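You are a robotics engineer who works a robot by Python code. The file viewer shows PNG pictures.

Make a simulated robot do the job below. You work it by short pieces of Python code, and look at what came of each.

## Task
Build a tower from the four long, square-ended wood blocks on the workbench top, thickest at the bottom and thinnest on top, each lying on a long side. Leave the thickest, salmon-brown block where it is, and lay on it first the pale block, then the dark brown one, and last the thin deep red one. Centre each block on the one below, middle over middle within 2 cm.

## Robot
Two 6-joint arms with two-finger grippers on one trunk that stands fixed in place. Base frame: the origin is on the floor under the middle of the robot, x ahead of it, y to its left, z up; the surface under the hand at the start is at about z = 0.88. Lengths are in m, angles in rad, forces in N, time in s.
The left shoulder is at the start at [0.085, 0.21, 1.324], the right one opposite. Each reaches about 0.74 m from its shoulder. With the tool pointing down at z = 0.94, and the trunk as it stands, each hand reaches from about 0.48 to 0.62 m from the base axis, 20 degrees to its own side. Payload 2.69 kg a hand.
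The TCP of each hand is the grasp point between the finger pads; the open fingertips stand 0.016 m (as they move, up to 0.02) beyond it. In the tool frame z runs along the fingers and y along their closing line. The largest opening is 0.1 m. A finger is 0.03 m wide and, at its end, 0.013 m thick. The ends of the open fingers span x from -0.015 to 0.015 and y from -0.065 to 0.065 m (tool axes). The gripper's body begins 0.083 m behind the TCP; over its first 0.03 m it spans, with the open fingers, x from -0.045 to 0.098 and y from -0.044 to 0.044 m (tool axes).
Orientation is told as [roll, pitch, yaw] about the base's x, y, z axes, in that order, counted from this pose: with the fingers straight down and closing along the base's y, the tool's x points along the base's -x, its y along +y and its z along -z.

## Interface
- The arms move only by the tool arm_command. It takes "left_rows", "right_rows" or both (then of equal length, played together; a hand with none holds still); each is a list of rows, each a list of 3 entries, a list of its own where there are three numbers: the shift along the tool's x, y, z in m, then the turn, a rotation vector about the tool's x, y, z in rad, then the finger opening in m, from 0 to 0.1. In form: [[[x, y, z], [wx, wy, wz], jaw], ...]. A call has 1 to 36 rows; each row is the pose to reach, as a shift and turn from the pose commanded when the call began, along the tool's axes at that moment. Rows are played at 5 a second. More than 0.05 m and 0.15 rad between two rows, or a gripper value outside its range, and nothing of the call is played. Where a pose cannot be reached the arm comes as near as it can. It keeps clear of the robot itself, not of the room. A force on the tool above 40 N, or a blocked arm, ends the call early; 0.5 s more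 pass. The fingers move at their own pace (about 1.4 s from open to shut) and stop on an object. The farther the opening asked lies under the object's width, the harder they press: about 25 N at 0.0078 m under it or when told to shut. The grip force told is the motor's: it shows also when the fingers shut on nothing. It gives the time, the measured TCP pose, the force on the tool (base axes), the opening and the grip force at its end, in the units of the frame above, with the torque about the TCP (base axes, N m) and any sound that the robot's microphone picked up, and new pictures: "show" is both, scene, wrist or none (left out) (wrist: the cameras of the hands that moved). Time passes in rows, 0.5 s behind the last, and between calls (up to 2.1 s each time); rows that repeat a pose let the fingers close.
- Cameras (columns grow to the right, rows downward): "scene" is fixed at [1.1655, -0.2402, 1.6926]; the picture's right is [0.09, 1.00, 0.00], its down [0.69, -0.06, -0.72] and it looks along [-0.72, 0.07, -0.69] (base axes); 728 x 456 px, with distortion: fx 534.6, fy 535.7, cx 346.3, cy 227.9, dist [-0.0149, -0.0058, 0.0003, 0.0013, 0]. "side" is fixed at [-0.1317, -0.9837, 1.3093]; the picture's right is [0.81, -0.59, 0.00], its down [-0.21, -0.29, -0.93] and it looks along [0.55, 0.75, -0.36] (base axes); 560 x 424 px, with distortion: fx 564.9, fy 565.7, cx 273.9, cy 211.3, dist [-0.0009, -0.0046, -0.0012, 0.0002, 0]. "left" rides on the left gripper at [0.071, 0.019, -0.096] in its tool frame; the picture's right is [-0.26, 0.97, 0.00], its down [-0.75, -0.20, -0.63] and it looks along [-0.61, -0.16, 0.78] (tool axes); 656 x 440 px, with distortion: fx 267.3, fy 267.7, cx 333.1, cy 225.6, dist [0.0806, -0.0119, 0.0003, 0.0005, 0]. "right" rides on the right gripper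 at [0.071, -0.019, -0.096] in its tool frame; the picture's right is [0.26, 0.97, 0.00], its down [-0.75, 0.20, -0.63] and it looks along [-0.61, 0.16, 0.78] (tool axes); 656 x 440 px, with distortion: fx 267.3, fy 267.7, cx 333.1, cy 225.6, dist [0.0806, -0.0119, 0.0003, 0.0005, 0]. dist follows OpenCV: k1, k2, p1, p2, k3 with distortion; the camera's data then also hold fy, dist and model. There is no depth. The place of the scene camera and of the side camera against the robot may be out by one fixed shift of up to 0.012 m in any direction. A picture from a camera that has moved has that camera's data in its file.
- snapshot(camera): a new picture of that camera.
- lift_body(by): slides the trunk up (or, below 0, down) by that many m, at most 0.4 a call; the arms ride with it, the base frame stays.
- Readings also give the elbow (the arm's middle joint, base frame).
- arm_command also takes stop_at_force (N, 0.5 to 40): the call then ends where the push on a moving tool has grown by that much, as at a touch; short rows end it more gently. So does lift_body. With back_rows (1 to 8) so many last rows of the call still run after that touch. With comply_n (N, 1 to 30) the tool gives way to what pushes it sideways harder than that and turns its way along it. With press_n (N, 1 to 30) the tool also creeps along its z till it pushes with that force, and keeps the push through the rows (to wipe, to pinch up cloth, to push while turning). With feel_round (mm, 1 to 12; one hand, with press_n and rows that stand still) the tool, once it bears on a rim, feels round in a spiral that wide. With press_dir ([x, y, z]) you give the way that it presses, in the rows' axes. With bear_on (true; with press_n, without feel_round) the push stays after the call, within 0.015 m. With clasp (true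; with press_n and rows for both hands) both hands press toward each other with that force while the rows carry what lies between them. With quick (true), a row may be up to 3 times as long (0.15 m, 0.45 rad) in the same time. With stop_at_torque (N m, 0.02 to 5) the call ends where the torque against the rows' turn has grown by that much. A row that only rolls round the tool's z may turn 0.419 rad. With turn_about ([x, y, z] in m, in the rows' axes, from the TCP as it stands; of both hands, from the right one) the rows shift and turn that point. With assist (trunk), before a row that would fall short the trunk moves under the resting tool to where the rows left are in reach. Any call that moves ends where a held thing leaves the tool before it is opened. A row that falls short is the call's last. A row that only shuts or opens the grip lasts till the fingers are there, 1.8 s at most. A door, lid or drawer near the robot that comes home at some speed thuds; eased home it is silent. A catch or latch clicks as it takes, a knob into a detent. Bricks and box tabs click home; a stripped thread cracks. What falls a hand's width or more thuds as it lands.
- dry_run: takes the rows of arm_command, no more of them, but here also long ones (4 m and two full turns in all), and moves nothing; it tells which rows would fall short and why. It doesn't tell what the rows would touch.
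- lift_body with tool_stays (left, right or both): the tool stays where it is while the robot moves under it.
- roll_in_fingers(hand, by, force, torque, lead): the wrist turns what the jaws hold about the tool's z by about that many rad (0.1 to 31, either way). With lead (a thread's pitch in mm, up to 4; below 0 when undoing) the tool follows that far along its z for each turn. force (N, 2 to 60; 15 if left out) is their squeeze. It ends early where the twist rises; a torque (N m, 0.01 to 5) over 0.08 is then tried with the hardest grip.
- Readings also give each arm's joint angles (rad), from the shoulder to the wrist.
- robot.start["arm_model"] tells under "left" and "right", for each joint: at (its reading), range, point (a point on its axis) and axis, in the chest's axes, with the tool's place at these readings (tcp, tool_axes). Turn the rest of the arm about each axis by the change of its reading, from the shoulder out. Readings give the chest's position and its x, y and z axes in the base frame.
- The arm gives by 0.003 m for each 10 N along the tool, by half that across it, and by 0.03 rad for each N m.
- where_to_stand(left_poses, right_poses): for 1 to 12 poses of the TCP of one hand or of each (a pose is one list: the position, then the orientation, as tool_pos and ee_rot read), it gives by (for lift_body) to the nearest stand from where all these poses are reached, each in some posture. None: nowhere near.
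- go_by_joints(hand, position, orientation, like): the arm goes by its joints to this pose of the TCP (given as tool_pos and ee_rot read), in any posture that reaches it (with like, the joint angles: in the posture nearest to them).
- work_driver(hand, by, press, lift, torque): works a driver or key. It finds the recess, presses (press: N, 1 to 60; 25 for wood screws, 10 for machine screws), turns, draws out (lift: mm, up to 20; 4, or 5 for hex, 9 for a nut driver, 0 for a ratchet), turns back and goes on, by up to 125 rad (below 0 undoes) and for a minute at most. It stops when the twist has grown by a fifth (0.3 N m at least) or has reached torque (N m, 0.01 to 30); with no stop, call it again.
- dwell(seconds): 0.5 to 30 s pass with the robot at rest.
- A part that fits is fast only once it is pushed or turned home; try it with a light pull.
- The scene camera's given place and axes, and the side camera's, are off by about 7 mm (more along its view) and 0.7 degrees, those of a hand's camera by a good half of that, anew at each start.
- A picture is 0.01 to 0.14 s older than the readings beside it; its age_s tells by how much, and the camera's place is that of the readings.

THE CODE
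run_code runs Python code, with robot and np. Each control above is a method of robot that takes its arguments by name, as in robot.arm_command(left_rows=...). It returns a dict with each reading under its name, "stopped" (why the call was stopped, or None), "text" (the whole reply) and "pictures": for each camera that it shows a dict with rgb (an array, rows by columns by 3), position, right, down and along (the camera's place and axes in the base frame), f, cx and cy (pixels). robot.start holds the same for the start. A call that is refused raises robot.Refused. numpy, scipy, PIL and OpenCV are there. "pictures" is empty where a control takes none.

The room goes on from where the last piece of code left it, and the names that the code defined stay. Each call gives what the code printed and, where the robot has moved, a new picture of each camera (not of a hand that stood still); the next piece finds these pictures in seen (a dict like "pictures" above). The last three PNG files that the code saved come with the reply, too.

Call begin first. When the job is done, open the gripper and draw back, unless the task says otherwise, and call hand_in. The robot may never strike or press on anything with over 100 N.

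Request:
begin()

```text
The code runs in /workdir/runs/start0.
t: 0.0
left_tool_pos: [0.5617, 0.2114, 1.001]
left_ee_rot: [0.0, 0.001, 0.0]
left_contact_force: [-0.3, 0.1, 0.2]
left_ft_torque: [-0.04, 0.04, -0.01]
left_grip_width: 0.1001
left_grip_force: 0.1
left_joint angles: [0.894, 0.099, 0.0, 1.035, 0.18, -1.887, 0.215]
left_elbow: [0.3218, 0.202, 1.1583]
right_tool_pos: [0.3292, -0.4122, 1.1251]
right_ee_rot: [0.0, 0.0, -0.001]
right_contact_force: [0.0, 0.3, 0.7]
right_ft_torque: [0.01, 0.0, 0.0]
right_grip_width: 0.1
right_grip_force: 0.1
right_joint angles: [-0.031, 1.7, 0.0, 2.281, 1.649, -1.464, 0.698]
right_elbow: [0.0952, -0.4981, 1.3524]
trunk travel left (down, up): [-0.875, 0.065]
chest position: [-0.0004, 0.0001, 1.317]
chest axes: [[1.0, 0.0, -0.0002], [0.0, 1.0, 0.0001], [0.0002, -0.0001, 1.0]]
at 0 s; pictures: scene, right, left, side
```

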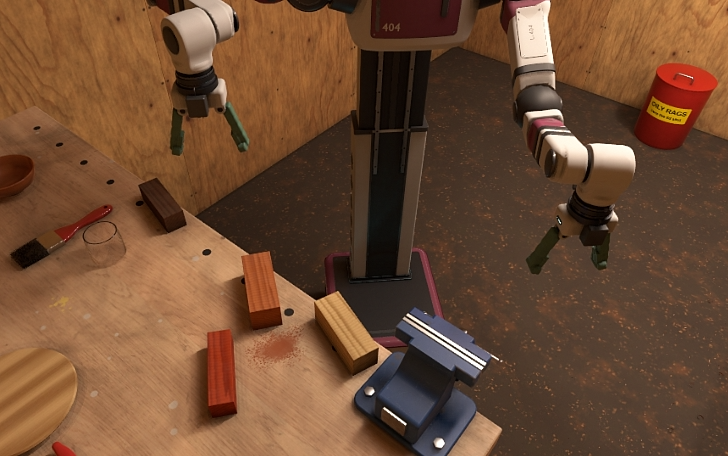

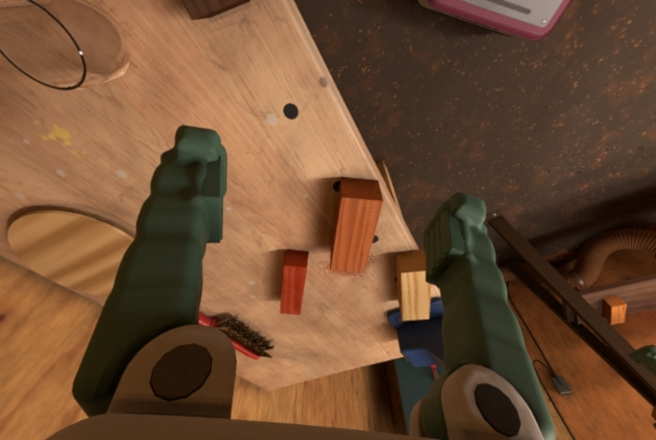

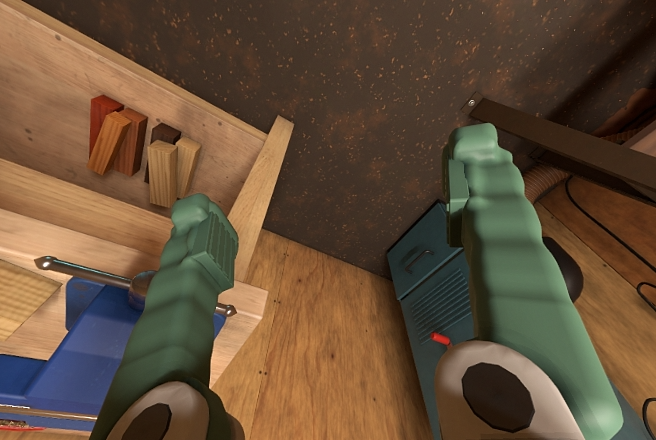

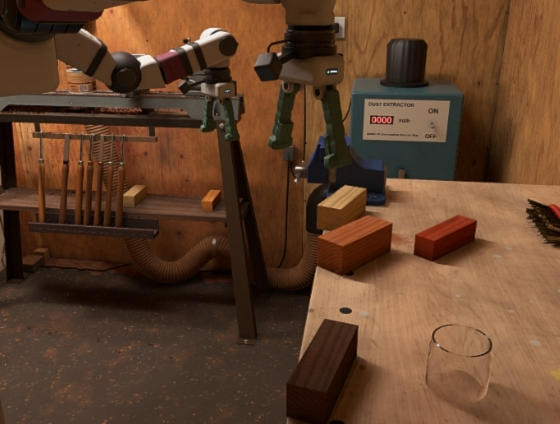

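```python
import cv2, json
from PIL import Image
print(robot.start.keys())
for k,p in robot.start['pictures'].items():
    print(k,{a:(b if a!='rgb' else b.shape) for a,b in p.items()})
print(robot.start['arm_model'])
P0=robot.start['pictures']
def crop(p,x0,y0,x1,y1,s,name,grid=20):
    im=cv2.resize(p['rgb'][y0:y1,x0:x1],None,fx=s,fy=s,interpolation=cv2.INTER_CUBIC).copy()
    for x in range((x0//grid+1)*grid,x1,grid):
        X=int((x-x0+.5)*s); cv2.line(im,(X,0),(X,8),(0,255,255),1); cv2.putText(im,str(x),(X-12,20),0,0.4,(0,255,255),1)
    for y in range((y0//grid+1)*grid,y1,grid):
        Y=int((y-y0+.5)*s); cv2.line(im,(0,Y),(8,Y),(0,255,255),1); cv2.putText(im,str(y),(10,Y+4),0,0.4,(0,255,255),1)
    Image.fromarray(im).save(name)
crop(P0['scene'],190,235,410,430,5,'a.png')
crop(P0['scene'],60,160,220,280,6,'b.png')
crop(P0['side'],270,160,510,424,4,'c.png')
```

```text
dict_keys(['stopped', 'text', 't', 'left_tool_pos', 'left_ee_rot', 'left_contact_force', 'left_ft_torque', 'left_grip_width', 'left_grip_force', 'left_joint angles', 'left_elbow', 'right_tool_pos', 'right_ee_rot', 'right_contact_force', 'right_ft_torque', 'right_grip_width', 'right_grip_force', 'right_joint angles', 'right_elbow', 'trunk travel left (down, up)', 'chest position', 'chest axes', 'pictures', 'arm_model'])
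scene {'position': array([ 1.1655, -0.2402,  1.6926]), 'right': array([0.0932, 0.9956, 0.    ]), 'down': array([ 0.6914, -0.0647, -0.7196]), 'along': array([-0.7164,  0.0671, -0.6944]), 'f': 534.6, 'cx': 346.3, 'cy': 227.9, 'fy': 535.7, 'dist': array([-0.0149, -0.0058,  0.0003,  0.0013,  0.    ]), 'model': 'radial', 'age_s': 0.083, 'rgb': (456, 728, 3)}
right {'position': array([ 0.2585, -0.4295,  1.2232]), 'right': array([-0.2582,  0.9661,  0.0016]), 'down': array([0.7511, 0.1997, 0.6293]), 'along': array([ 0.6076,  0.1636, -0.7772]), 'f': 267.3, 'cx': 333.1, 'cy': 225.6, 'fy': 267.7, 'dist': array([ 0.0806, -0.0119,  0.0003,  0.0005,  0.    ]), 'model': 'radial', 'age_s': 0.112, 'rgb': (440, 656, 3)}
left {'position': array([0.4919, 0.2316, 1.0976]), 'right': array([ 2.588e-01,  9.660e-01, -2.000e-04]), 'down': array([ 0.751, -0.201,  0.629]), 'along': array([ 0.6076, -0.1629, -0.7774]), 'f': 267.3, 'cx': 333.1, 'cy': 225.6, 'fy': 267.7, 'dist': array([ 0.0806, -0.0119,  0.0003,  0.0005,  0.    ]), 'model': 'radial', 'age_s': 0.091, 'rgb': (440, 656, 3)}
side {'position': array([-0.1317, -0.9837,  1.3093]), 'right': array([ 0.8069, -0.5907,  0.    ]), 'down': array([-0.213 , -0.291 , -0.9327]), 'along': array([ 0.551 ,  0.7526, -0.3606]), 'f': 564.9, 'cx': 273.9, 'cy': 211.3, 'fy': 565.7, 'dist': array([-0.0009, -0.0046, -0.0012,  0.0002,  0.    ]), 'model': 'radial', 'age_s': 0.089, 'rgb': (424, 560, 3)}
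{'left': {'at': [0.89378, 0.09931, 0.0, 1.0355, 0.18012, -1.88722, 0.2152], 'range': [[-1.15192, 2.96706], [-0.40143, 2.56563], [0.0, 0.0], [0.03491, 2.51327], [-2.86234, 2.86234], [-2.00713, 2.00713], [-3.00197, 3.00197]], 'point': [[0.0698, 0.1482, 0.0001], [0.0846, 0.2103, 0.0068], [0.1505, 0.2095, -0.0489], [0.3216, 0.2014, -0.1583], [0.4008, 0.1891, -0.1606], [0.5615, 0.2123, -0.1108], [0.5615, 0.2123, -0.1658]], 'axis': [[0.0, -0.9554, -0.2954], [0.6264, -0.2302, 0.7447], [0.0, 0.0, 0.0], [-0.1553, -0.9731, -0.1702], [-0.9284, 0.2027, -0.3113], [-0.2133, -0.977, 0.0], [-0.0002, 0.0001, 1.0]], 'slides': [False, False, False, False, False, False, False], 'tcp': [0.5615, 0.2123, -0.3158], 'tool_axes': [[-1.0, -0.0003, -0.0002], [-0.0003, 1.0, -0.0001], [0.0002, -0.0001, -1.0]]}, 'right': {'at': [-0.03089, 1.69978, 0.0, 2.28115, 1.64969, -1.46416, 0.69883], 'range': [[-1.15192, 2.96706], [-0.40143, 2.56563], [0.0, 0.0], [0.03491, 2.51327], [-2.86234, 2.86234], [-2.00713, 2.00713], [-3.00197, 3.00197]], 'point': [[0.0698, -0.1478, 0.0001], [0.0692, -0.2121, 0.0001], [0.0688, -0.2976, 0.0112], [0.0952, -0.4976, 0.0364], [0.1704, -0.4703, 0.0305], [0.3288, -0.4114, 0.0135], [0.3288, -0.4114, -0.0415]], 'axis': [[0.0, -0.9553, 0.2956], [-0.9995, 0.0091, 0.0294], [0.0, 0.0, 0.0], [0.0303, 0.1287, 0.9912], [0.7612, 0.6397, -0.1064], [0.6433, -0.7656, 0.0002], [0.0002, 0.0, -1.0]], 'slides': [False, False, False, False, False, False, False], 'tcp': [0.3289, -0.4115, -0.1915], 'tool_axes': [[-1.0, 0.0, -0.0002], [0.0, 1.0, 0.0], [0.0002, 0.0, -1.0]]}}
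at 0 s; pictures: a.png, b.png, c.png
```

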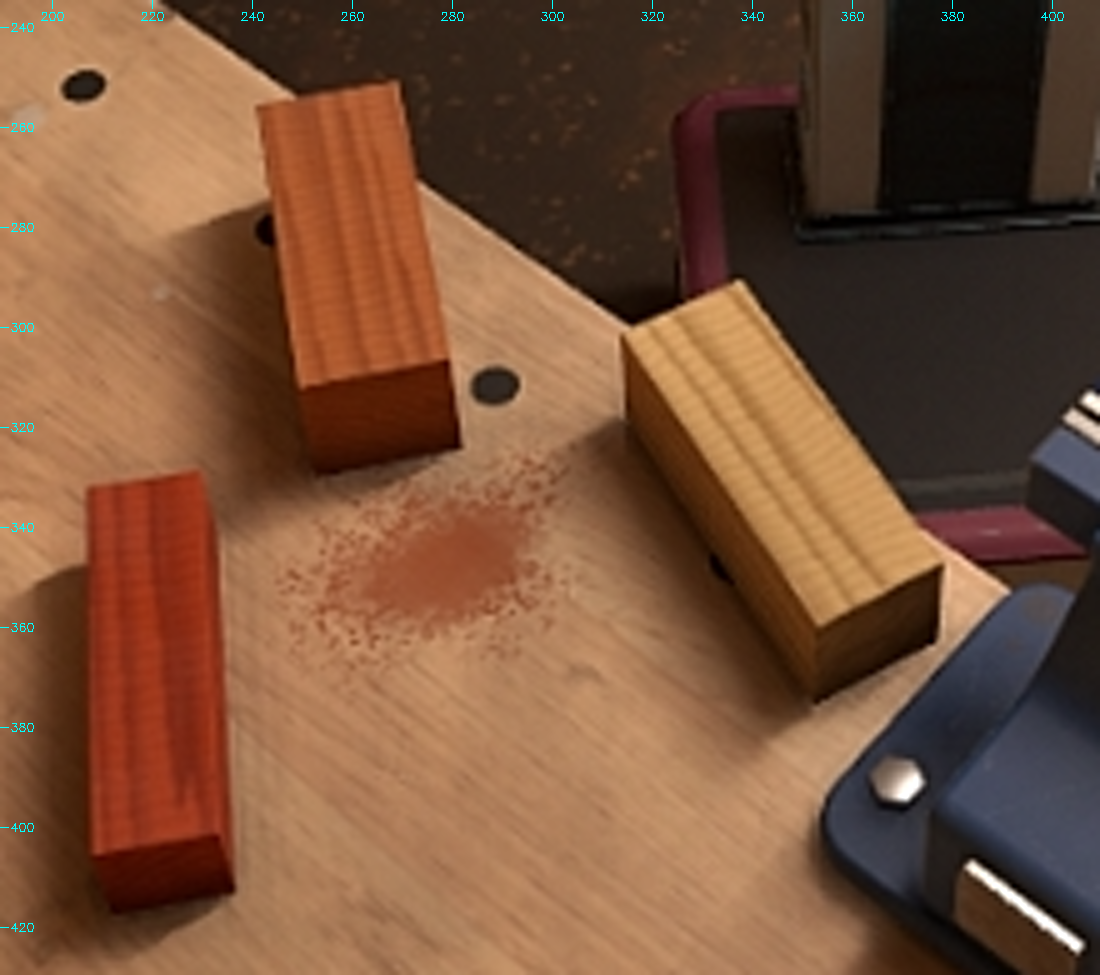

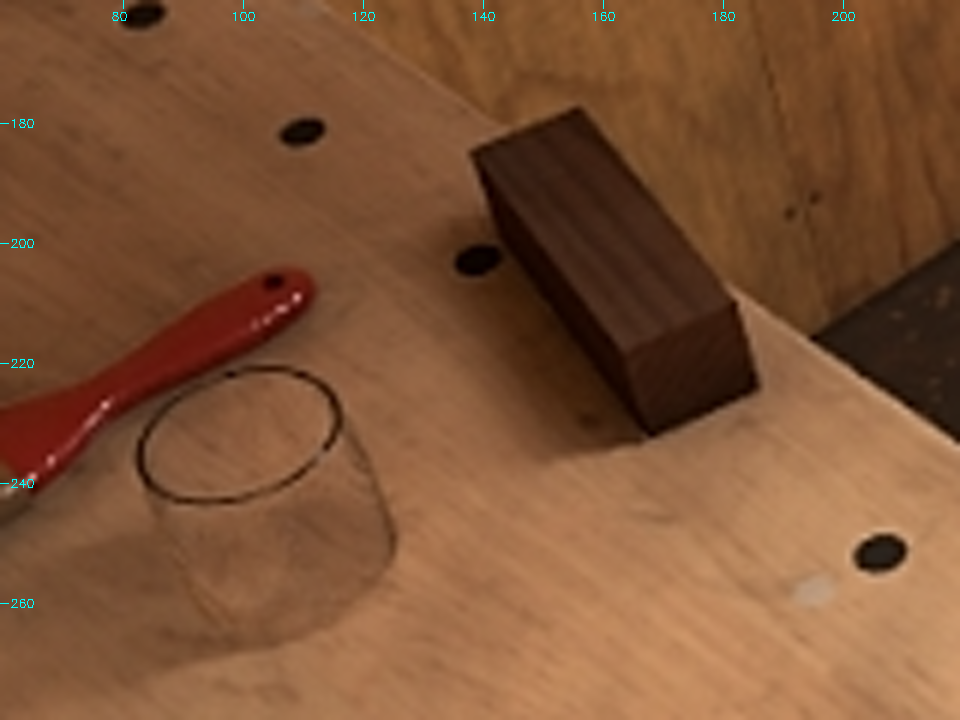

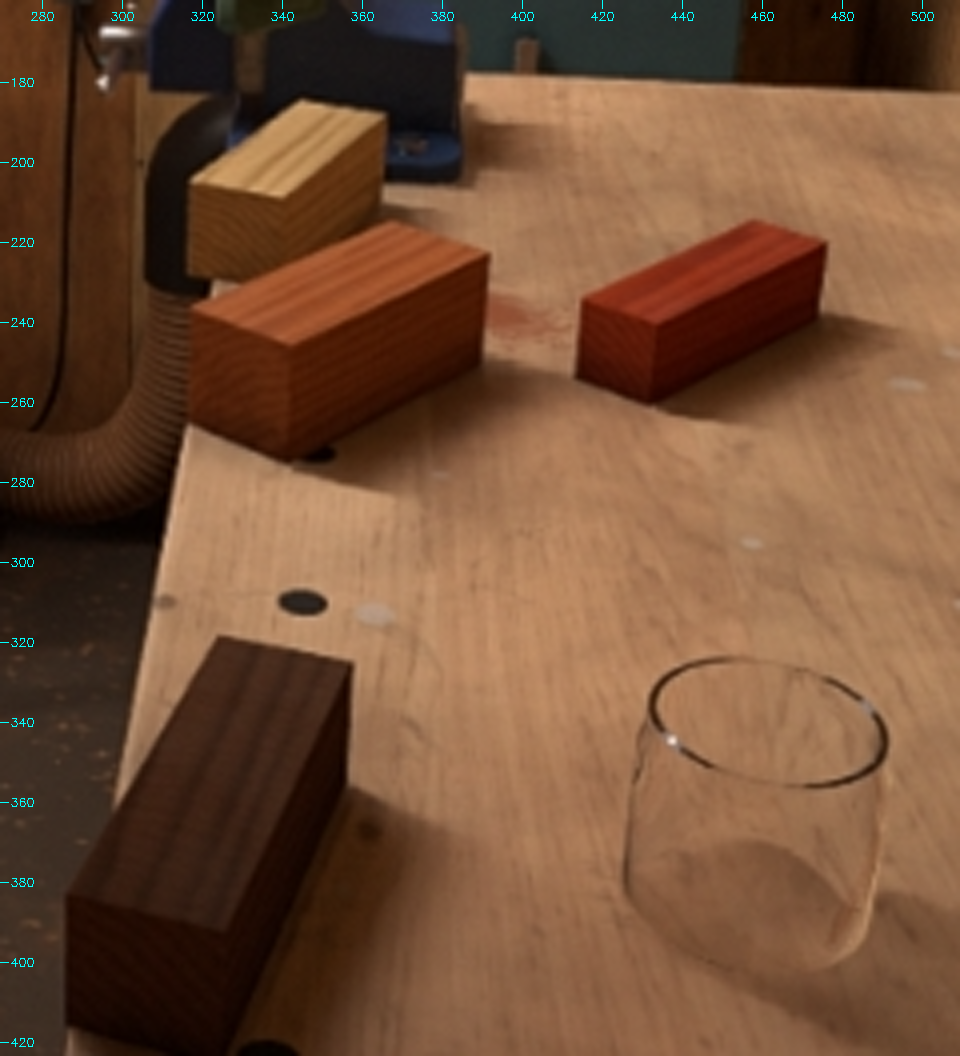

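```python
from scipy.optimize import least_squares
from scipy.spatial.transform import Rotation as Rot
def camR(p): return np.array([p['right'],p['down'],p['along']])
def ray(p,uv):
    K=np.array([[p['f'],0,p['cx']],[0,p['fy'],p['cy']],[0,0,1.]])
    n=cv2.undistortPoints(np.array([[uv]],float),K,np.array(p['dist'],float))[0,0]
    d=camR(p).T@np.array([n[0],n[1],1]); return d/np.linalg.norm(d)
def proj(p,X):
    X=np.atleast_2d(X); K=np.array([[p['f'],0,p['cx']],[0,p['fy'],p['cy']],[0,0,1.]])
    Xc=(X-p['position'])@camR(p).T
    return cv2.projectPoints(Xc,np.zeros(3),np.zeros(3),K,np.array(p['dist'],float))[0][:,0]
def atz(p,uv,z):
    d=ray(p,uv); return p['position']+d*(z-p['position'][2])/d[2]
def tri(obs):
    A=np.zeros((3,3));b=np.zeros(3)
    for p,uv in obs:
        d=ray(p,uv);M=np.eye(3)-np.outer(d,d);A+=M;b+=M@p['position']
    X=np.linalg.solve(A,b)
    return X,[np.linalg.norm(np.cross(X-p['position'],ray(p,uv))) for p,uv in obs]
A=lambda X,Y:(190+X/5-.5,235+Y/5-.5)
B=lambda X,Y:(60+X/6-.5,160+Y/6-.5)
C=lambda X,Y:(270+X/4-.5,160+Y/4-.5)
S=P0['scene'];D=P0['side']
# corners key: (sx,sy,top) sx=+1 toward base +x end; sy=+1 left(+y)
obs={
'sal':[(S,(-1,-1,1),A(257,104)),(S,(-1,1,1),A(398,81)),(S,(1,1,1),A(449,360)),(S,(1,-1,1),A(301,388)),(S,(1,-1,0),A(315,474)),(S,(1,1,0),A(461,447)),
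 (D,(-1,1,1),C(191,308)),(D,(1,1,1),C(395,221)),(D,(1,-1,1),C(490,255)),(D,(-1,-1,1),C(291,346)),(D,(-1,1,0),C(189,424)),(D,(-1,-1,0),C(289,461)),(D,(1,-1,0),C(482,362))],
'pale':[(S,(-1,-1,1),A(621,335)),(S,(-1,1,1),A(741,280)),(S,(1,1,1),A(943,564)),(S,(1,-1,1),A(818,626)),(S,(1,-1,0),A(815,703)),(S,(1,1,0),A(938,641)),(S,(-1,-1,0),A(626,420)),
 (D,(-1,1,1),C(190,181)),(D,(1,1,1),C(303,100)),(D,(1,-1,1),C(387,114)),(D,(-1,-1,1),C(283,197)),(D,(-1,1,0),C(188,274))],
'red':[(S,(-1,-1,1),A(87,488)),(S,(-1,1,1),A(199,471)),(S,(1,1,1),A(220,833)),(S,(1,-1,1),A(92,855)),(S,(1,-1,0),A(112,912)),(S,(1,1,0),A(235,890)),
 (D,(-1,1,1),C(581,299)),(D,(1,1,1),C(755,219)),(D,(1,-1,1),C(828,242)),(D,(-1,-1,1),C(657,323)),(D,(-1,1,0),C(576,378)),(D,(-1,-1,0),C(653,403)),(D,(1,-1,0),C(820,314))],
'dark':[(S,(-1,-1,1),B(470,152)),(S,(-1,1,1),B(580,107)),(S,(1,1,1),B(736,301)),(S,(1,-1,1),B(624,352)),(S,(1,-1,0),B(648,437)),(S,(1,1,0),B(760,386)),
 (D,(1,1,1),C(219,636)),(D,(1,-1,1),C(353,662)),(D,(-1,-1,1),C(227,930)),(D,(-1,1,1),C(66,897)),(D,(-1,1,0),C(66,1022)),(D,(1,-1,0),C(348,787))]}
def corner(b,k):
    x,y,z0,yaw,L,W=b
    c,s=np.cos(yaw),np.sin(yaw)
    return np.array([x+c*k[0]*L/2-s*k[1]*W/2,y+s*k[0]*L/2+c*k[1]*W/2,z0+k[2]*W])
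fit={}
for n,o in obs.items():
    r=least_squares(lambda b:np.concatenate([proj(p,corner(b,k))[0]-uv for p,k,uv in o]),[.5,-.2,.88,0,.12,.04])
    fit[n]=r.x; print(n,r.x.round(4),np.degrees(r.x[3]).round(1),np.sqrt(np.mean(r.fun**2)))
print('glass',tri([(S,B(240,434)),(D,C(768,722))]))
crop(P0['right'],260,150,460,340,5,'a.png')
```

```text
sal [ 0.5075 -0.3441  0.8784  0.159   0.1375  0.0536] 9.1 1.5179053430711489
pale [ 0.6153 -0.193   0.879   0.4391  0.1387  0.0481] 25.2 1.1927391815800394
red [ 0.6721 -0.4077  0.8789  0.1148  0.1379  0.0388] 6.6 1.408224859883731
dark [ 0.2403 -0.5727  0.8785  0.5705  0.1369  0.0442] 32.7 1.7964344648466803
glass (array([ 0.35919324, -0.66703194,  0.94298832]), [np.float64(0.003817419200105159), np.float64(0.0038174192001052356)])
at 0 s; pictures: a.png
```

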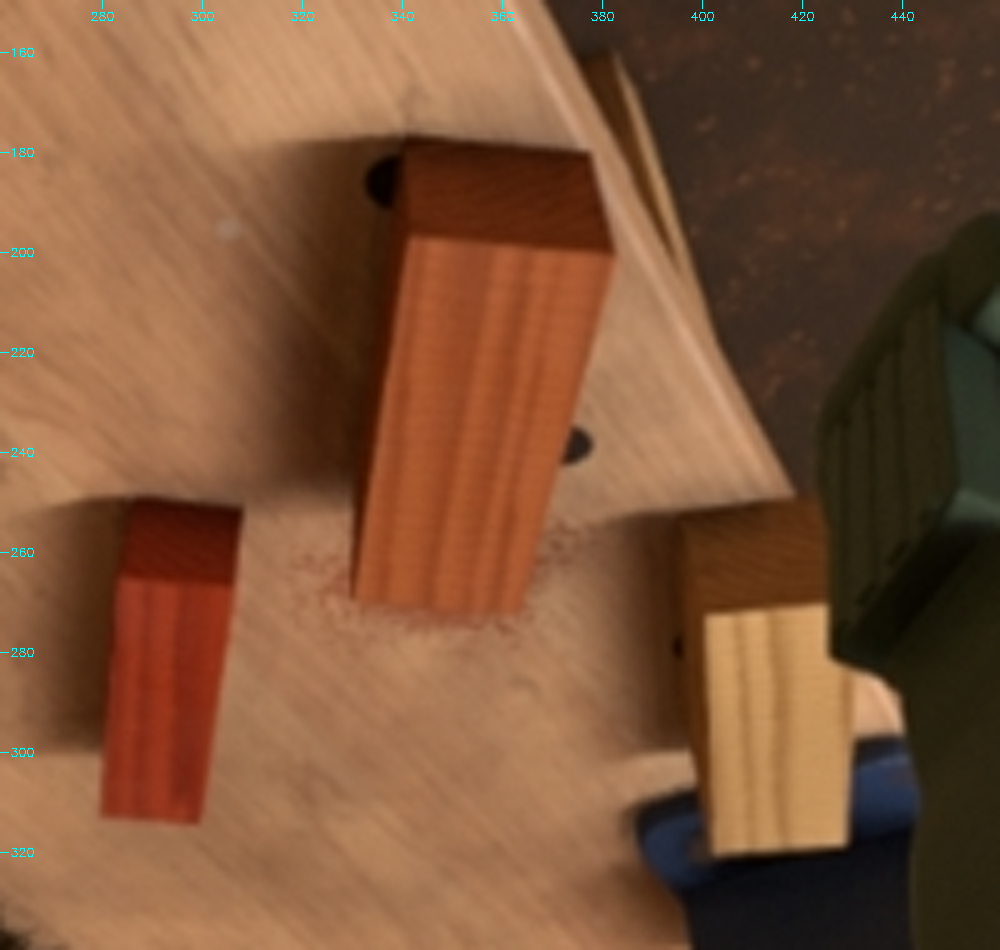

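```python
R0=np.diag([-1.,1,-1])
def Rof(rpy): return Rot.from_euler('xyz',rpy).as_matrix()@R0
def rpyof(R): return Rot.from_matrix(R@R0.T).as_euler('xyz')
AM=robot.start['arm_model']
def fk(h,q,cz=1.317):
    m=AM[h]; R=np.eye(3); t=np.zeros(3); pts=[]
    for i in range(7):
        p=np.array(m['point'][i]);a=np.array(m['axis'][i])
        pts.append(R@p+t)
        if np.linalg.norm(a)<.5: continue
        Ri=Rot.from_rotvec(a/np.linalg.norm(a)*(q[i]-m['at'][i])).as_matrix()
        t=t+R@(p-Ri@p); R=R@Ri
    o=np.array([0,0,cz])
    return R@np.array(m['tcp'])+t+o, R@np.array(m['tool_axes']).T, np.array(pts)+o
idx=[0,1,3,4,5,6]
def ik(h,pos,R,cz,q0):
    rg=np.array(AM[h]['range'])[idx]
    def full(x):
        q=np.zeros(7);q[idx]=x;return q
    def f(x):
        p,Rr,_=fk(h,full(x),cz)
        return np.r_[p-pos,0.2*Rot.from_matrix(Rr@R.T).as_rotvec()]
    r=least_squares(f,np.clip(np.array(q0)[idx],rg[:,0]+1e-3,rg[:,1]-1e-3),bounds=(rg[:,0],rg[:,1]))
    return full(r.x),np.linalg.norm(r.fun)
np.set_printoptions(precision=4,suppress=True,linewidth=160)
q0=robot.start['right_joint angles']
for n in ['pale','sal','dark','red']:
    b=fit[n]
    for cz in [1.317,1.25,1.18,1.1]:
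        for tilt in [0,15,25,35,45]:
            pos=np.array([b[0],b[1],b[2]+b[5]/2+.004+(0.05 if n=='sal' else 0)])
            R=Rof([0,-np.radians(tilt),b[3]])
            q,e=ik('right',pos,R,cz,[.9,.5,0,1.2,.5,-1.5,.3])
            if e<1e-3:
                pts=fk('right',q,cz)[2]
                print(n,cz,tilt,q.round(2),'elb',pts[3].round(3),'wr',pts[5].round(3))
Rc=lambda X,Y:(260+X/5-.5,150+Y/5-.5)
W=P0['right']
o2={'sal':[((-1,-1,0),Rc(405,138)),((-1,1,0),Rc(590,152)),((-1,-1,1),Rc(411,235)),((-1,1,1),Rc(614,254)),((1,-1,1),Rc(357,600)),((1,1,1),Rc(522,614))],
'red':[((-1,-1,0),Rc(133,497)),((-1,1,0),Rc(243,509)),((-1,-1,1),Rc(120,575)),((-1,1,1),Rc(235,586)),((1,-1,1),Rc(101,815)),((1,1,1),Rc(199,824))],
'pale':[((-1,-1,0),Rc(680,514)),((-1,-1,1),Rc(705,617)),((1,-1,1),Rc(714,857)),((1,1,1),Rc(847,846))]}
for n,o in o2.items():
    r=least_squares(lambda b:np.r_[np.concatenate([proj(W,corner(b,k))[0]-uv for k,uv in o]),1e4*(b[2]-.879)],fit[n])
    print(n,r.x,np.sqrt(np.mean(r.fun**2)))
```

```text
pale 1.317 15 [ 0.99  0.08  0.    0.42  0.26 -1.12 -0.32] elb [ 0.336 -0.188  1.182] wr [ 0.567 -0.216  1.105]
pale 1.317 25 [ 0.75  0.08  0.    0.86  0.27 -1.16 -0.31] elb [ 0.295 -0.206  1.126] wr [ 0.537 -0.23   1.093]
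pale 1.317 35 [ 0.62  0.09  0.    1.04  0.32 -1.05 -0.35] elb [ 0.266 -0.216  1.098] wr [ 0.509 -0.243  1.075]
pale 1.317 45 [ 0.51  0.09  0.    1.14  0.42 -0.9  -0.43] elb [ 0.241 -0.223  1.081] wr [ 0.484 -0.255  1.052]
pale 1.25 15 [ 0.9   0.1   0.    0.89  0.24 -1.5  -0.24] elb [ 0.323 -0.2    1.093] wr [ 0.567 -0.216  1.105]
pale 1.25 25 [ 0.75  0.1   0.    1.14  0.27 -1.43 -0.25] elb [ 0.294 -0.212  1.058] wr [ 0.537 -0.23   1.093]
pale 1.25 35 [ 0.62  0.11  0.    1.31  0.31 -1.31 -0.27] elb [ 0.268 -0.221  1.033] wr [ 0.509 -0.243  1.075]
pale 1.25 45 [ 0.51  0.11  0.    1.41  0.37 -1.15 -0.31] elb [ 0.242 -0.229  1.015] wr [ 0.484 -0.255  1.052]
pale 1.18 15 [ 0.95  0.13  0.    1.08  0.27 -1.73 -0.19] elb [ 0.332 -0.206  1.037] wr [ 0.567 -0.216  1.105]
pale 1.18 25 [ 0.81  0.14  0.    1.32  0.31 -1.66 -0.19] elb [ 0.308 -0.218  1.004] wr [ 0.537 -0.23   1.093]
pale 1.18 35 [ 0.69  0.15  0.    1.48  0.34 -1.54 -0.19] elb [ 0.283 -0.228  0.978] wr [ 0.509 -0.243  1.075]
pale 1.18 45 [ 0.57  0.15  0.    1.59  0.38 -1.37 -0.21] elb [ 0.258 -0.236  0.957] wr [ 0.484 -0.255  1.052]
pale 1.1 0 [ 1.37  0.17  0.    0.53  0.28 -1.85 -0.22] elb [ 0.373 -0.18   1.074] wr [ 0.615 -0.193  1.112]
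pale 1.1 15 [ 1.06  0.18  0.    1.18  0.34 -1.94 -0.13] elb [ 0.35  -0.211  0.99 ] wr [ 0.567 -0.216  1.105]
pale 1.1 25 [ 0.93  0.2   0.    1.42  0.38 -1.87 -0.1 ] elb [ 0.331 -0.226  0.957] wr [ 0.537 -0.23   1.093]
pale 1.1 35 [ 0.81  0.21  0.    1.6   0.41 -1.75 -0.09] elb [ 0.31  -0.238  0.929] wr [ 0.509 -0.243  1.075]
pale 1.1 45 [ 0.7   0.22  0.    1.72  0.44 -1.59 -0.09] elb [ 0.287 -0.248  0.904] wr [ 0.484 -0.255  1.052]
sal 1.317 0 [ 0.62  0.37  0.    1.25  0.37 -1.87 -0.09] elb [ 0.271 -0.294  1.119] wr [ 0.507 -0.344  1.164]
sal 1.317 15 [ 0.43  0.4   0.    1.56  0.44 -1.71 -0.03] elb [ 0.221 -0.314  1.09 ] wr [ 0.455 -0.352  1.157]
sal 1.317 25 [ 0.31  0.42  0.    1.69  0.46 -1.54 -0.01] elb [ 0.188 -0.323  1.076] wr [ 0.422 -0.358  1.145]
sal 1.317 35 [ 0.19  0.43  0.    1.77  0.46 -1.33 -0.01] elb [ 0.155 -0.328  1.066] wr [ 0.391 -0.363  1.127]
sal 1.317 45 [ 0.09  0.42  0.    1.81  0.47 -1.09 -0.03] elb [ 0.125 -0.329  1.058] wr [ 0.364 -0.367  1.104]
sal 1.25 15 [ 0.49  0.49  0.    1.72  0.55 -1.91  0.08] elb [ 0.237 -0.334  1.043] wr [ 0.455 -0.352  1.157]
sal 1.25 25 [ 0.37  0.52  0.    1.86  0.57 -1.73  0.11] elb [ 0.204 -0.347  1.03 ] wr [ 0.422 -0.358  1.145]
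sal 1.25 35 [ 0.25  0.54  0.    1.95  0.56 -1.52  0.12] elb [ 0.17  -0.356  1.019] wr [ 0.391 -0.363  1.127]
sal 1.25 45 [ 0.13  0.54  0.    2.    0.52 -1.28  0.12] elb [ 0.137 -0.358  1.009] wr [ 0.364 -0.367  1.104]
sal 1.18 25 [ 0.47  0.65  0.    1.97  0.74 -1.89  0.26] elb [ 0.226 -0.374  0.994] wr [ 0.422 -0.358  1.145]
sal 1.18 35 [ 0.34  0.69  0.    2.08  0.71 -1.67  0.28] elb [ 0.191 -0.389  0.983] wr [ 0.391 -0.363  1.127]
sal 1.18 45 [ 0.21  0.71  0.    2.14  0.65 -1.43  0.29] elb [ 0.156 -0.395  0.973] wr [ 0.364 -0.367  1.104]
sal 1.1 25 [ 0.63  0.82  0.    2.02  0.97 -2.01  0.41] elb [ 0.251 -0.401  0.968] wr [ 0.422 -0.358  1.145]
sal 1.1 35 [ 0.49  0.89  0.    2.14  0.94 -1.77  0.46] elb [ 0.216 -0.423  0.961] wr [ 0.391 -0.363  1.127]
sal 1.1 45 [ 0.34  0.94  0.    2.23  0.86 -1.52  0.49] elb [ 0.18  -0.438  0.954] wr [ 0.364 -0.367  1.104]
dark 1.317 0 [-0.32  1.11  0.    1.57  1.13 -1.27 -0.67] elb [ 0.028 -0.469  1.191] wr [ 0.24  -0.573  1.11 ]
dark 1.317 15 [-0.43  1.21  0.    1.5   1.49 -0.96 -0.89] elb [ 0.012 -0.479  1.221] wr [ 0.196 -0.601  1.103]
dark 1.317 25 [-0.45  1.23  0.    1.38  1.8  -0.87 -1.17] elb [ 0.011 -0.481  1.227] wr [ 0.167 -0.619  1.09 ]
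dark 1.317 35 [-0.41  1.21  0.    1.19  2.12 -0.91 -1.51] elb [ 0.016 -0.479  1.22 ] wr [ 0.141 -0.636  1.072]
dark 1.317 45 [-0.31  1.15  0.    0.9   2.33 -1.09 -1.8 ] elb [ 0.032 -0.474  1.201] wr [ 0.118 -0.651  1.049]
dark 1.25 0 [-0.5   1.44  0.    1.75  1.39 -1.12 -0.53] elb [ 0.028 -0.496  1.217] wr [ 0.24  -0.573  1.11 ]
dark 1.25 15 [-0.67  1.57  0.    1.66  1.82 -0.74 -0.85] elb [ 0.026 -0.498  1.254] wr [ 0.196 -0.601  1.103]
dark 1.25 25 [-0.68  1.56  0.    1.53  2.18 -0.7  -1.22] elb [ 0.023 -0.498  1.252] wr [ 0.167 -0.619  1.09 ]
dark 1.25 35 [-0.64  1.49  0.    1.36  2.46 -0.8  -1.54] elb [ 0.016 -0.496  1.234] wr [ 0.141 -0.636  1.072]
dark 1.25 45 [-0.56  1.39  0.    1.16  2.62 -0.97 -1.76] elb [ 0.012 -0.493  1.206] wr [ 0.118 -0.651  1.049]
red 1.25 45 [ 0.9   0.5   0.    0.45  0.8  -0.71 -0.55] elb [ 0.323 -0.309  1.127] wr [ 0.528 -0.424  1.047]
red 1.18 35 [ 0.97  0.54  0.    0.64  0.61 -1.09 -0.32] elb [ 0.332 -0.315  1.08 ] wr [ 0.555 -0.421  1.07 ]
red 1.18 45 [ 0.78  0.55  0.    0.93  0.66 -1.   -0.25] elb [ 0.298 -0.332  1.036] wr [ 0.528 -0.424  1.047]
red 1.1 35 [ 1.01  0.61  0.    0.87  0.61 -1.34 -0.21] elb [ 0.332 -0.329  1.016] wr [ 0.555 -0.421  1.07 ]
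red 1.1 45 [ 0.83  0.63  0.    1.12  0.67 -1.21 -0.13] elb [ 0.303 -0.348  0.977] wr [ 0.528 -0.424  1.047]
sal [ 0.502  -0.3325  0.879   0.1583  0.1396  0.0533] 0.23796932333216197
red [ 0.6665 -0.3975  0.879   0.0991  0.1384  0.0381] 0.20995579880665036
pale [ 0.6112 -0.1819  0.879   0.4357  0.1408  0.0491] 0.2269961911561776
at 0 s; pictures: none, as the robot has not moved
```

```python
for nm,uv in [('edge',(35,106)),('edge',(200,219)),('edge',(300,290)),('corner',(502,428)),('visebase',(354,398)),('visebase',(397,352)),('brush',(110,208)),('board',(77,380))]:
    print(nm,atz(S,uv,.879))
print('lathe foot',atz(D,(248,338),0))
last=dict(robot.start)
def upd(r):
    global last
    last.update({k:v for k,v in r.items() if k!='pictures'}); return r
def cur(h): return np.array(last[h+'_tool_pos']),Rof(last[h+'_ee_rot'])
def mkrows(h,wps,jaw,step=0.025,astep=0.08,hold=1):
    p0,Rs=cur(h); rows=[]; pa,Ra=p0,Rs
    for pos,rpy in wps:
        pb=np.array(pos,float);Rb=Rof(rpy); rv=Rot.from_matrix(Ra.T@Rb).as_rotvec()
        n=max(1,int(np.ceil(max(np.linalg.norm(pb-pa)/step,np.linalg.norm(rv)/astep))))
        for i in range(1,n+1):
            s=i/n; p=pa+(pb-pa)*s; R=Ra@Rot.from_rotvec(rv*s).as_matrix()
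            rows.append([(Rs.T@(p-p0)).tolist(),Rot.from_matrix(Rs.T@R).as_rotvec().tolist(),float(jaw)])
        pa,Ra=pb,Rb
    return rows+[rows[-1]]*hold
def rep(h='right'):
    print('stopped',last['stopped'],'| pos',np.array(last[h+'_tool_pos']),'rot',np.degrees(last[h+'_ee_rot']).round(1),'F',last[h+'_contact_force'],'T',last[h+'_ft_torque'],'w',last[h+'_grip_width'],last[h+'_grip_force'],'q',last[h+'_joint angles'],'elb',last[h+'_elbow'],'cz',last['chest position'][2])
def dry(h,wps,jaw,**k):
    r=robot.dry_run(**{h+'_rows':mkrows(h,wps,jaw,**k)}); print(r['text']); return r
def move(h,wps,jaw,step=0.025,astep=0.08,hold=1,**k):
    r=upd(robot.arm_command(**{h+'_rows':mkrows(h,wps,jaw,step,astep,hold)},**k)); rep(h)
    for l in r['text'].split('\n'):
        if any(w in l.lower() for w in ['sound','short','heard','thud','click']): print('  !',l)
    return r
dry('left',[([.40,.33,1.10],[0,0,0])],0.1)
crop(S,340,290,520,456,5,'a.png')
crop(D,280,110,420,230,7,'b.png')
```

```text
edge [-0.2643 -1.014   0.879 ]
edge [ 0.2672 -0.4845  0.879 ]
edge [ 0.4916 -0.2681  0.879 ]
corner [0.8023 0.0412 0.879 ]
visebase [ 0.729  -0.1867  0.879 ]
visebase [ 0.6484 -0.1018  0.879 ]
brush [ 0.2104 -0.6945  0.879 ]
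board [ 0.6538 -0.6531  0.879 ]
lathe foot [0.9398 0.6584 0.    ]
left hand would fall short: row 2, 3, 4, 5, 6, 7, 8, 9, 10 (row 2: joint 5 at its end (1 is at the shoulder); short by 0.023 m and 0.0 rad; no clear posture reaches the last pose from here; it does with the tool turned by [-0.262, 0.0, 0.0] rad about the base axes; with assist the robot looks for a place from which the rows are in reach)
at 0 s; pictures: scene, side, a.png, b.png
```

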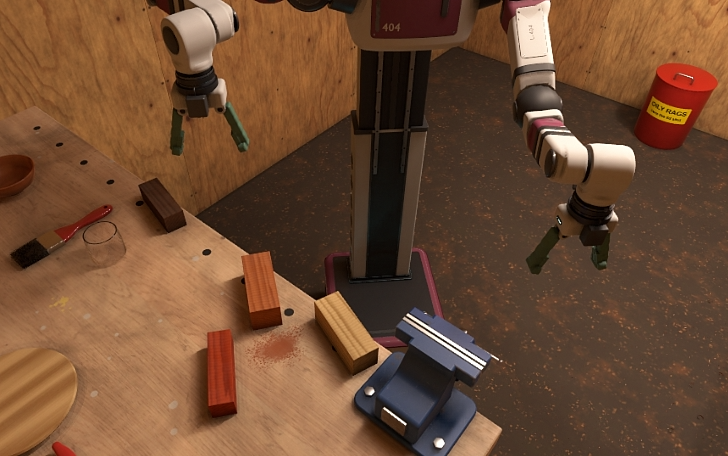

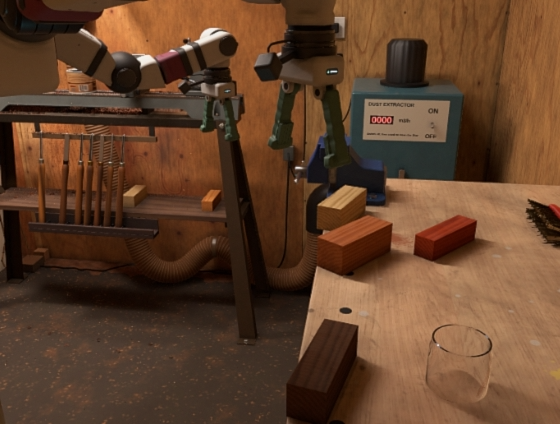

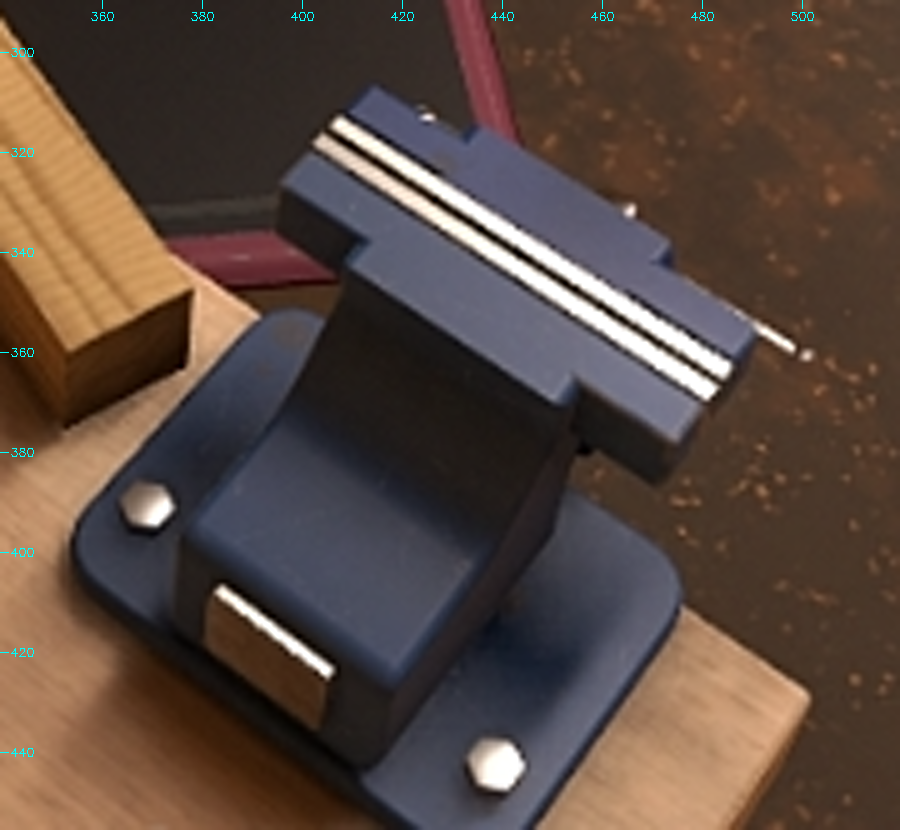

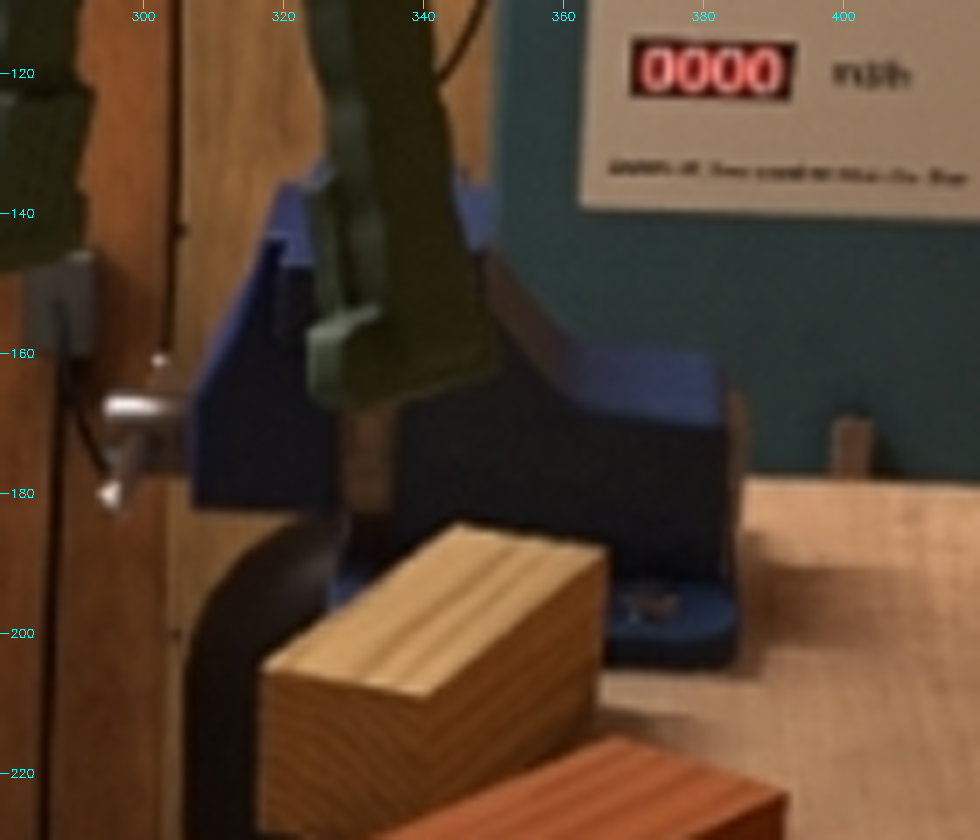

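```python
print('vise jaw',tri([(S,(414.5,306.5)),(D,(318,143))]),tri([(S,(395.5,326)),(D,(349,146))]))
r=dry('left',[([.54,.30,1.10],[0,-.6,0.15])],0.1)
b=np.array([0.669,-0.402,0.879,0.10,.139,.0385])
for off in [0,-.02]:
  for cz in [1.22,1.18,1.14,1.1]:
    for tilt in [20,25,30,35]:
        pos=np.array([b[0]+off,b[1]+off*.1,.903])
        R=Rof([0,-np.radians(tilt),b[3]])
        q,e=ik('right',pos,R,cz,[.9,.5,0,1.2,.5,-1.5,.3])
        if e<1e-3:
            pts=fk('right',q,cz)[2]
            print(off,cz,tilt,q.round(2),'elb',pts[3].round(3),'wr',pts[5].round(3))
```

```text
vise jaw (array([ 0.6477, -0.0813,  1.0068]), [np.float64(0.0008956305469396645), np.float64(0.0008956305469398074)]) (array([ 0.6895, -0.1238,  1.0071]), [np.float64(0.007062190282580717), np.float64(0.007062190282580852)])
every row is in reach
0 1.22 35 [ 0.98  0.5   0.    0.48  0.61 -0.95 -0.37] elb [ 0.336 -0.303  1.117] wr [ 0.552 -0.414  1.071]
0 1.18 30 [ 1.09  0.52  0.    0.44  0.56 -1.1  -0.34] elb [ 0.348 -0.3    1.108] wr [ 0.567 -0.412  1.081]
0 1.18 35 [ 0.92  0.53  0.    0.75  0.58 -1.14 -0.25] elb [ 0.325 -0.316  1.066] wr [ 0.552 -0.414  1.071]
0 1.14 30 [ 1.05  0.55  0.    0.67  0.55 -1.28 -0.25] elb [ 0.342 -0.311  1.062] wr [ 0.567 -0.412  1.081]
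0 1.14 35 [ 0.93  0.56  0.    0.87  0.58 -1.26 -0.19] elb [ 0.325 -0.324  1.033] wr [ 0.552 -0.414  1.071]
0 1.1 30 [ 1.09  0.58  0.    0.75  0.56 -1.39 -0.21] elb [ 0.344 -0.316  1.034] wr [ 0.567 -0.412  1.081]
0 1.1 35 [ 0.97  0.6   0.    0.94  0.59 -1.37 -0.16] elb [ 0.328 -0.329  1.007] wr [ 0.552 -0.414  1.071]
-0.02 1.22 30 [ 0.9   0.51  0.    0.67  0.56 -1.13 -0.28] elb [ 0.323 -0.312  1.099] wr [ 0.547 -0.414  1.081]
-0.02 1.22 35 [ 0.8   0.52  0.    0.85  0.59 -1.1  -0.24] elb [ 0.303 -0.321  1.075] wr [ 0.532 -0.416  1.071]
-0.02 1.18 25 [ 1.02  0.53  0.    0.62  0.53 -1.28 -0.27] elb [ 0.339 -0.309  1.09 ] wr [ 0.563 -0.413  1.089]
-0.02 1.18 30 [ 0.89  0.54  0.    0.85  0.56 -1.28 -0.21] elb [ 0.319 -0.322  1.06 ] wr [ 0.547 -0.414  1.081]
-0.02 1.18 35 [ 0.8   0.55  0.    0.99  0.59 -1.23 -0.17] elb [ 0.302 -0.331  1.04 ] wr [ 0.532 -0.416  1.071]
-0.02 1.14 25 [ 1.02  0.56  0.    0.75  0.54 -1.41 -0.22] elb [ 0.338 -0.316  1.055] wr [ 0.563 -0.413  1.089]
-0.02 1.14 30 [ 0.91  0.58  0.    0.95  0.58 -1.39 -0.16] elb [ 0.321 -0.329  1.03 ] wr [ 0.547 -0.414  1.081]
-0.02 1.14 35 [ 0.82  0.59  0.    1.08  0.6  -1.34 -0.12] elb [ 0.305 -0.338  1.011] wr [ 0.532 -0.416  1.071]
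-0.02 1.1 20 [ 1.25  0.57  0.    0.45  0.48 -1.44 -0.29] elb [ 0.36  -0.3    1.077] wr [ 0.579 -0.411  1.096]
-0.02 1.1 25 [ 1.07  0.59  0.    0.81  0.55 -1.52 -0.19] elb [ 0.341 -0.321  1.03 ] wr [ 0.563 -0.413  1.089]
-0.02 1.1 30 [ 0.96  0.61  0.    1.    0.59 -1.49 -0.13] elb [ 0.325 -0.334  1.005] wr [ 0.547 -0.414  1.081]
-0.02 1.1 35 [ 0.87  0.63  0.    1.14  0.63 -1.44 -0.09] elb [ 0.311 -0.344  0.987] wr [ 0.532 -0.416  1.071]
at 0 s; pictures: scene, side
```

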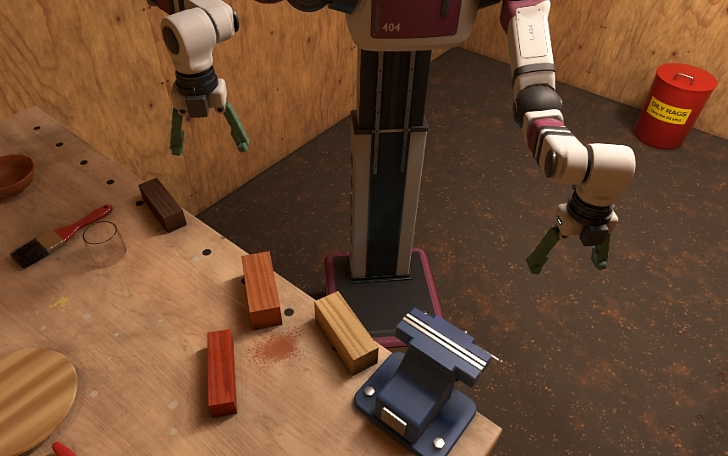

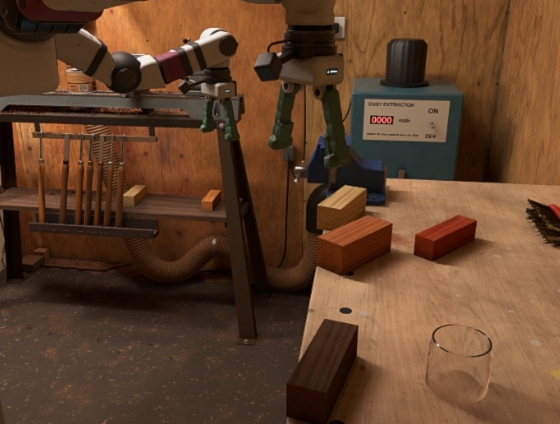

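```python
move('left',[([.54,.30,1.10],[0,-.6,0.15])],0.1)
wp=[([.50,-.38,1.06],[0,-np.radians(25),0.12])]
r=dry('right',wp,0.1)
if 'every row' in r['text']: move('right',wp,0.1,hold=2)
```

```text
stopped None | pos [0.5411 0.3014 1.0993] rot [  0.1 -34.5   8.8] F [0.3, 0.3, -0.1] T [0.02, -0.02, -0.01] w 0.1001 0.1 q [0.541, 0.291, 0.0, 1.936, 0.161, -1.871, 0.342] elb [0.2535, 0.2789, 1.0955] cz 1.317
every row is in reach
stopped None | pos [ 0.4979 -0.3812  1.0591] rot [ -0.2 -24.9   7.1] F [-0.4, 0.1, 0.0] T [0.0, 0.02, -0.01] w 0.1 0.1 q [0.36, 0.721, 0.0, 1.908, 0.75, -1.728, 0.216] elb [0.1975, -0.3939, 1.128] cz 1.317
at 5 s; pictures: scene, right, left, side
```

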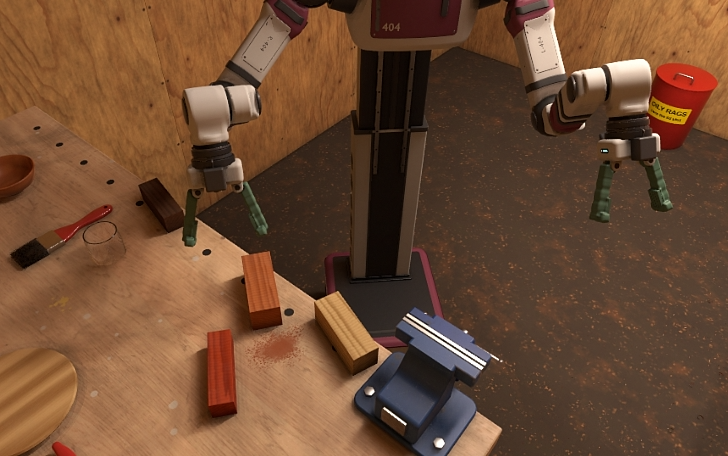

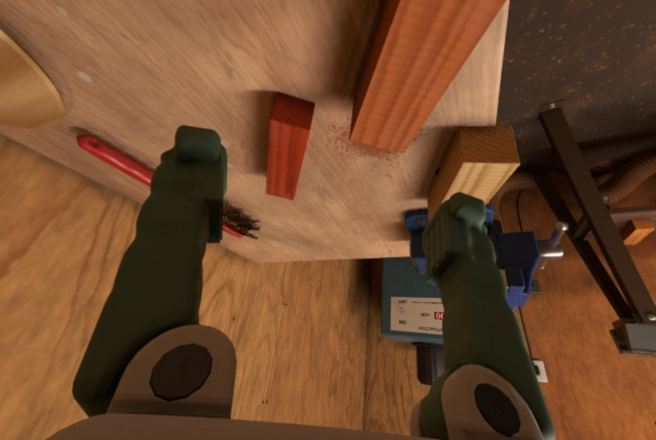

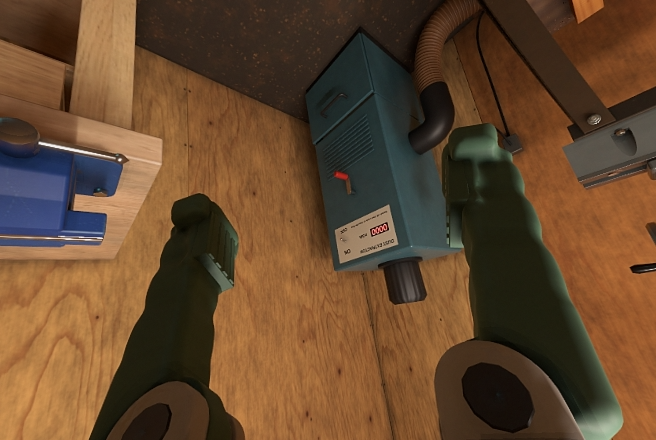

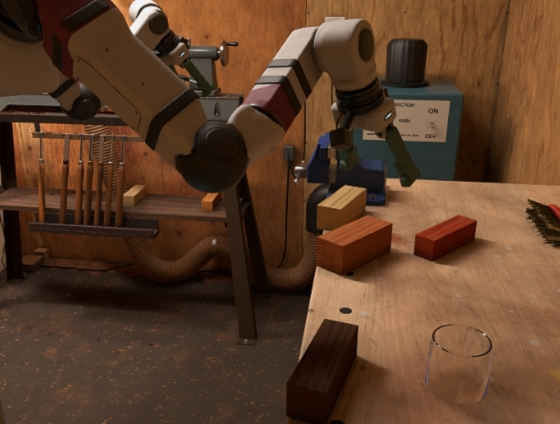

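```python
P1=dict(seen)
est={'sal':np.array([0.502,-0.3325,0.879,0.1583,0.1396,0.0533]),'red':np.array([0.6665,-0.3975,0.879,0.0991,0.1384,0.0381]),'pale':np.array([0.6112,-0.1819,0.879,0.4357,0.1408,0.0491]),'dark':fit['dark']+np.array([-.004,.01,0,0,0,0])}
import itertools
KS=list(itertools.product([-1,1],[-1,1],[0,1]))
def overlay(p,boxes,x0,y0,x1,y1,s,name):
    crop(p,x0,y0,x1,y1,s,name); im=np.array(Image.open(name))
    for b in boxes:
        for k1,k2 in itertools.combinations(KS,2):
            if sum(a!=c for a,c in zip(k1,k2))==1:
                X=np.linspace(corner(b,k1),corner(b,k2),8)
                if (((X-p['position'])@p['along'])<.02).any(): continue
                uv=((proj(p,X)-[x0,y0]+.5)*s).astype(np.int32)
                cv2.polylines(im,[uv],False,(0,255,0),1)
    Image.fromarray(im).save(name)
overlay(P1['right'],est.values(),240,0,540,240,4,'a.png')
crop(P1['right'],240,0,540,240,4,'b.png')
```

```text
at 5 s; pictures: a.png, b.png
```

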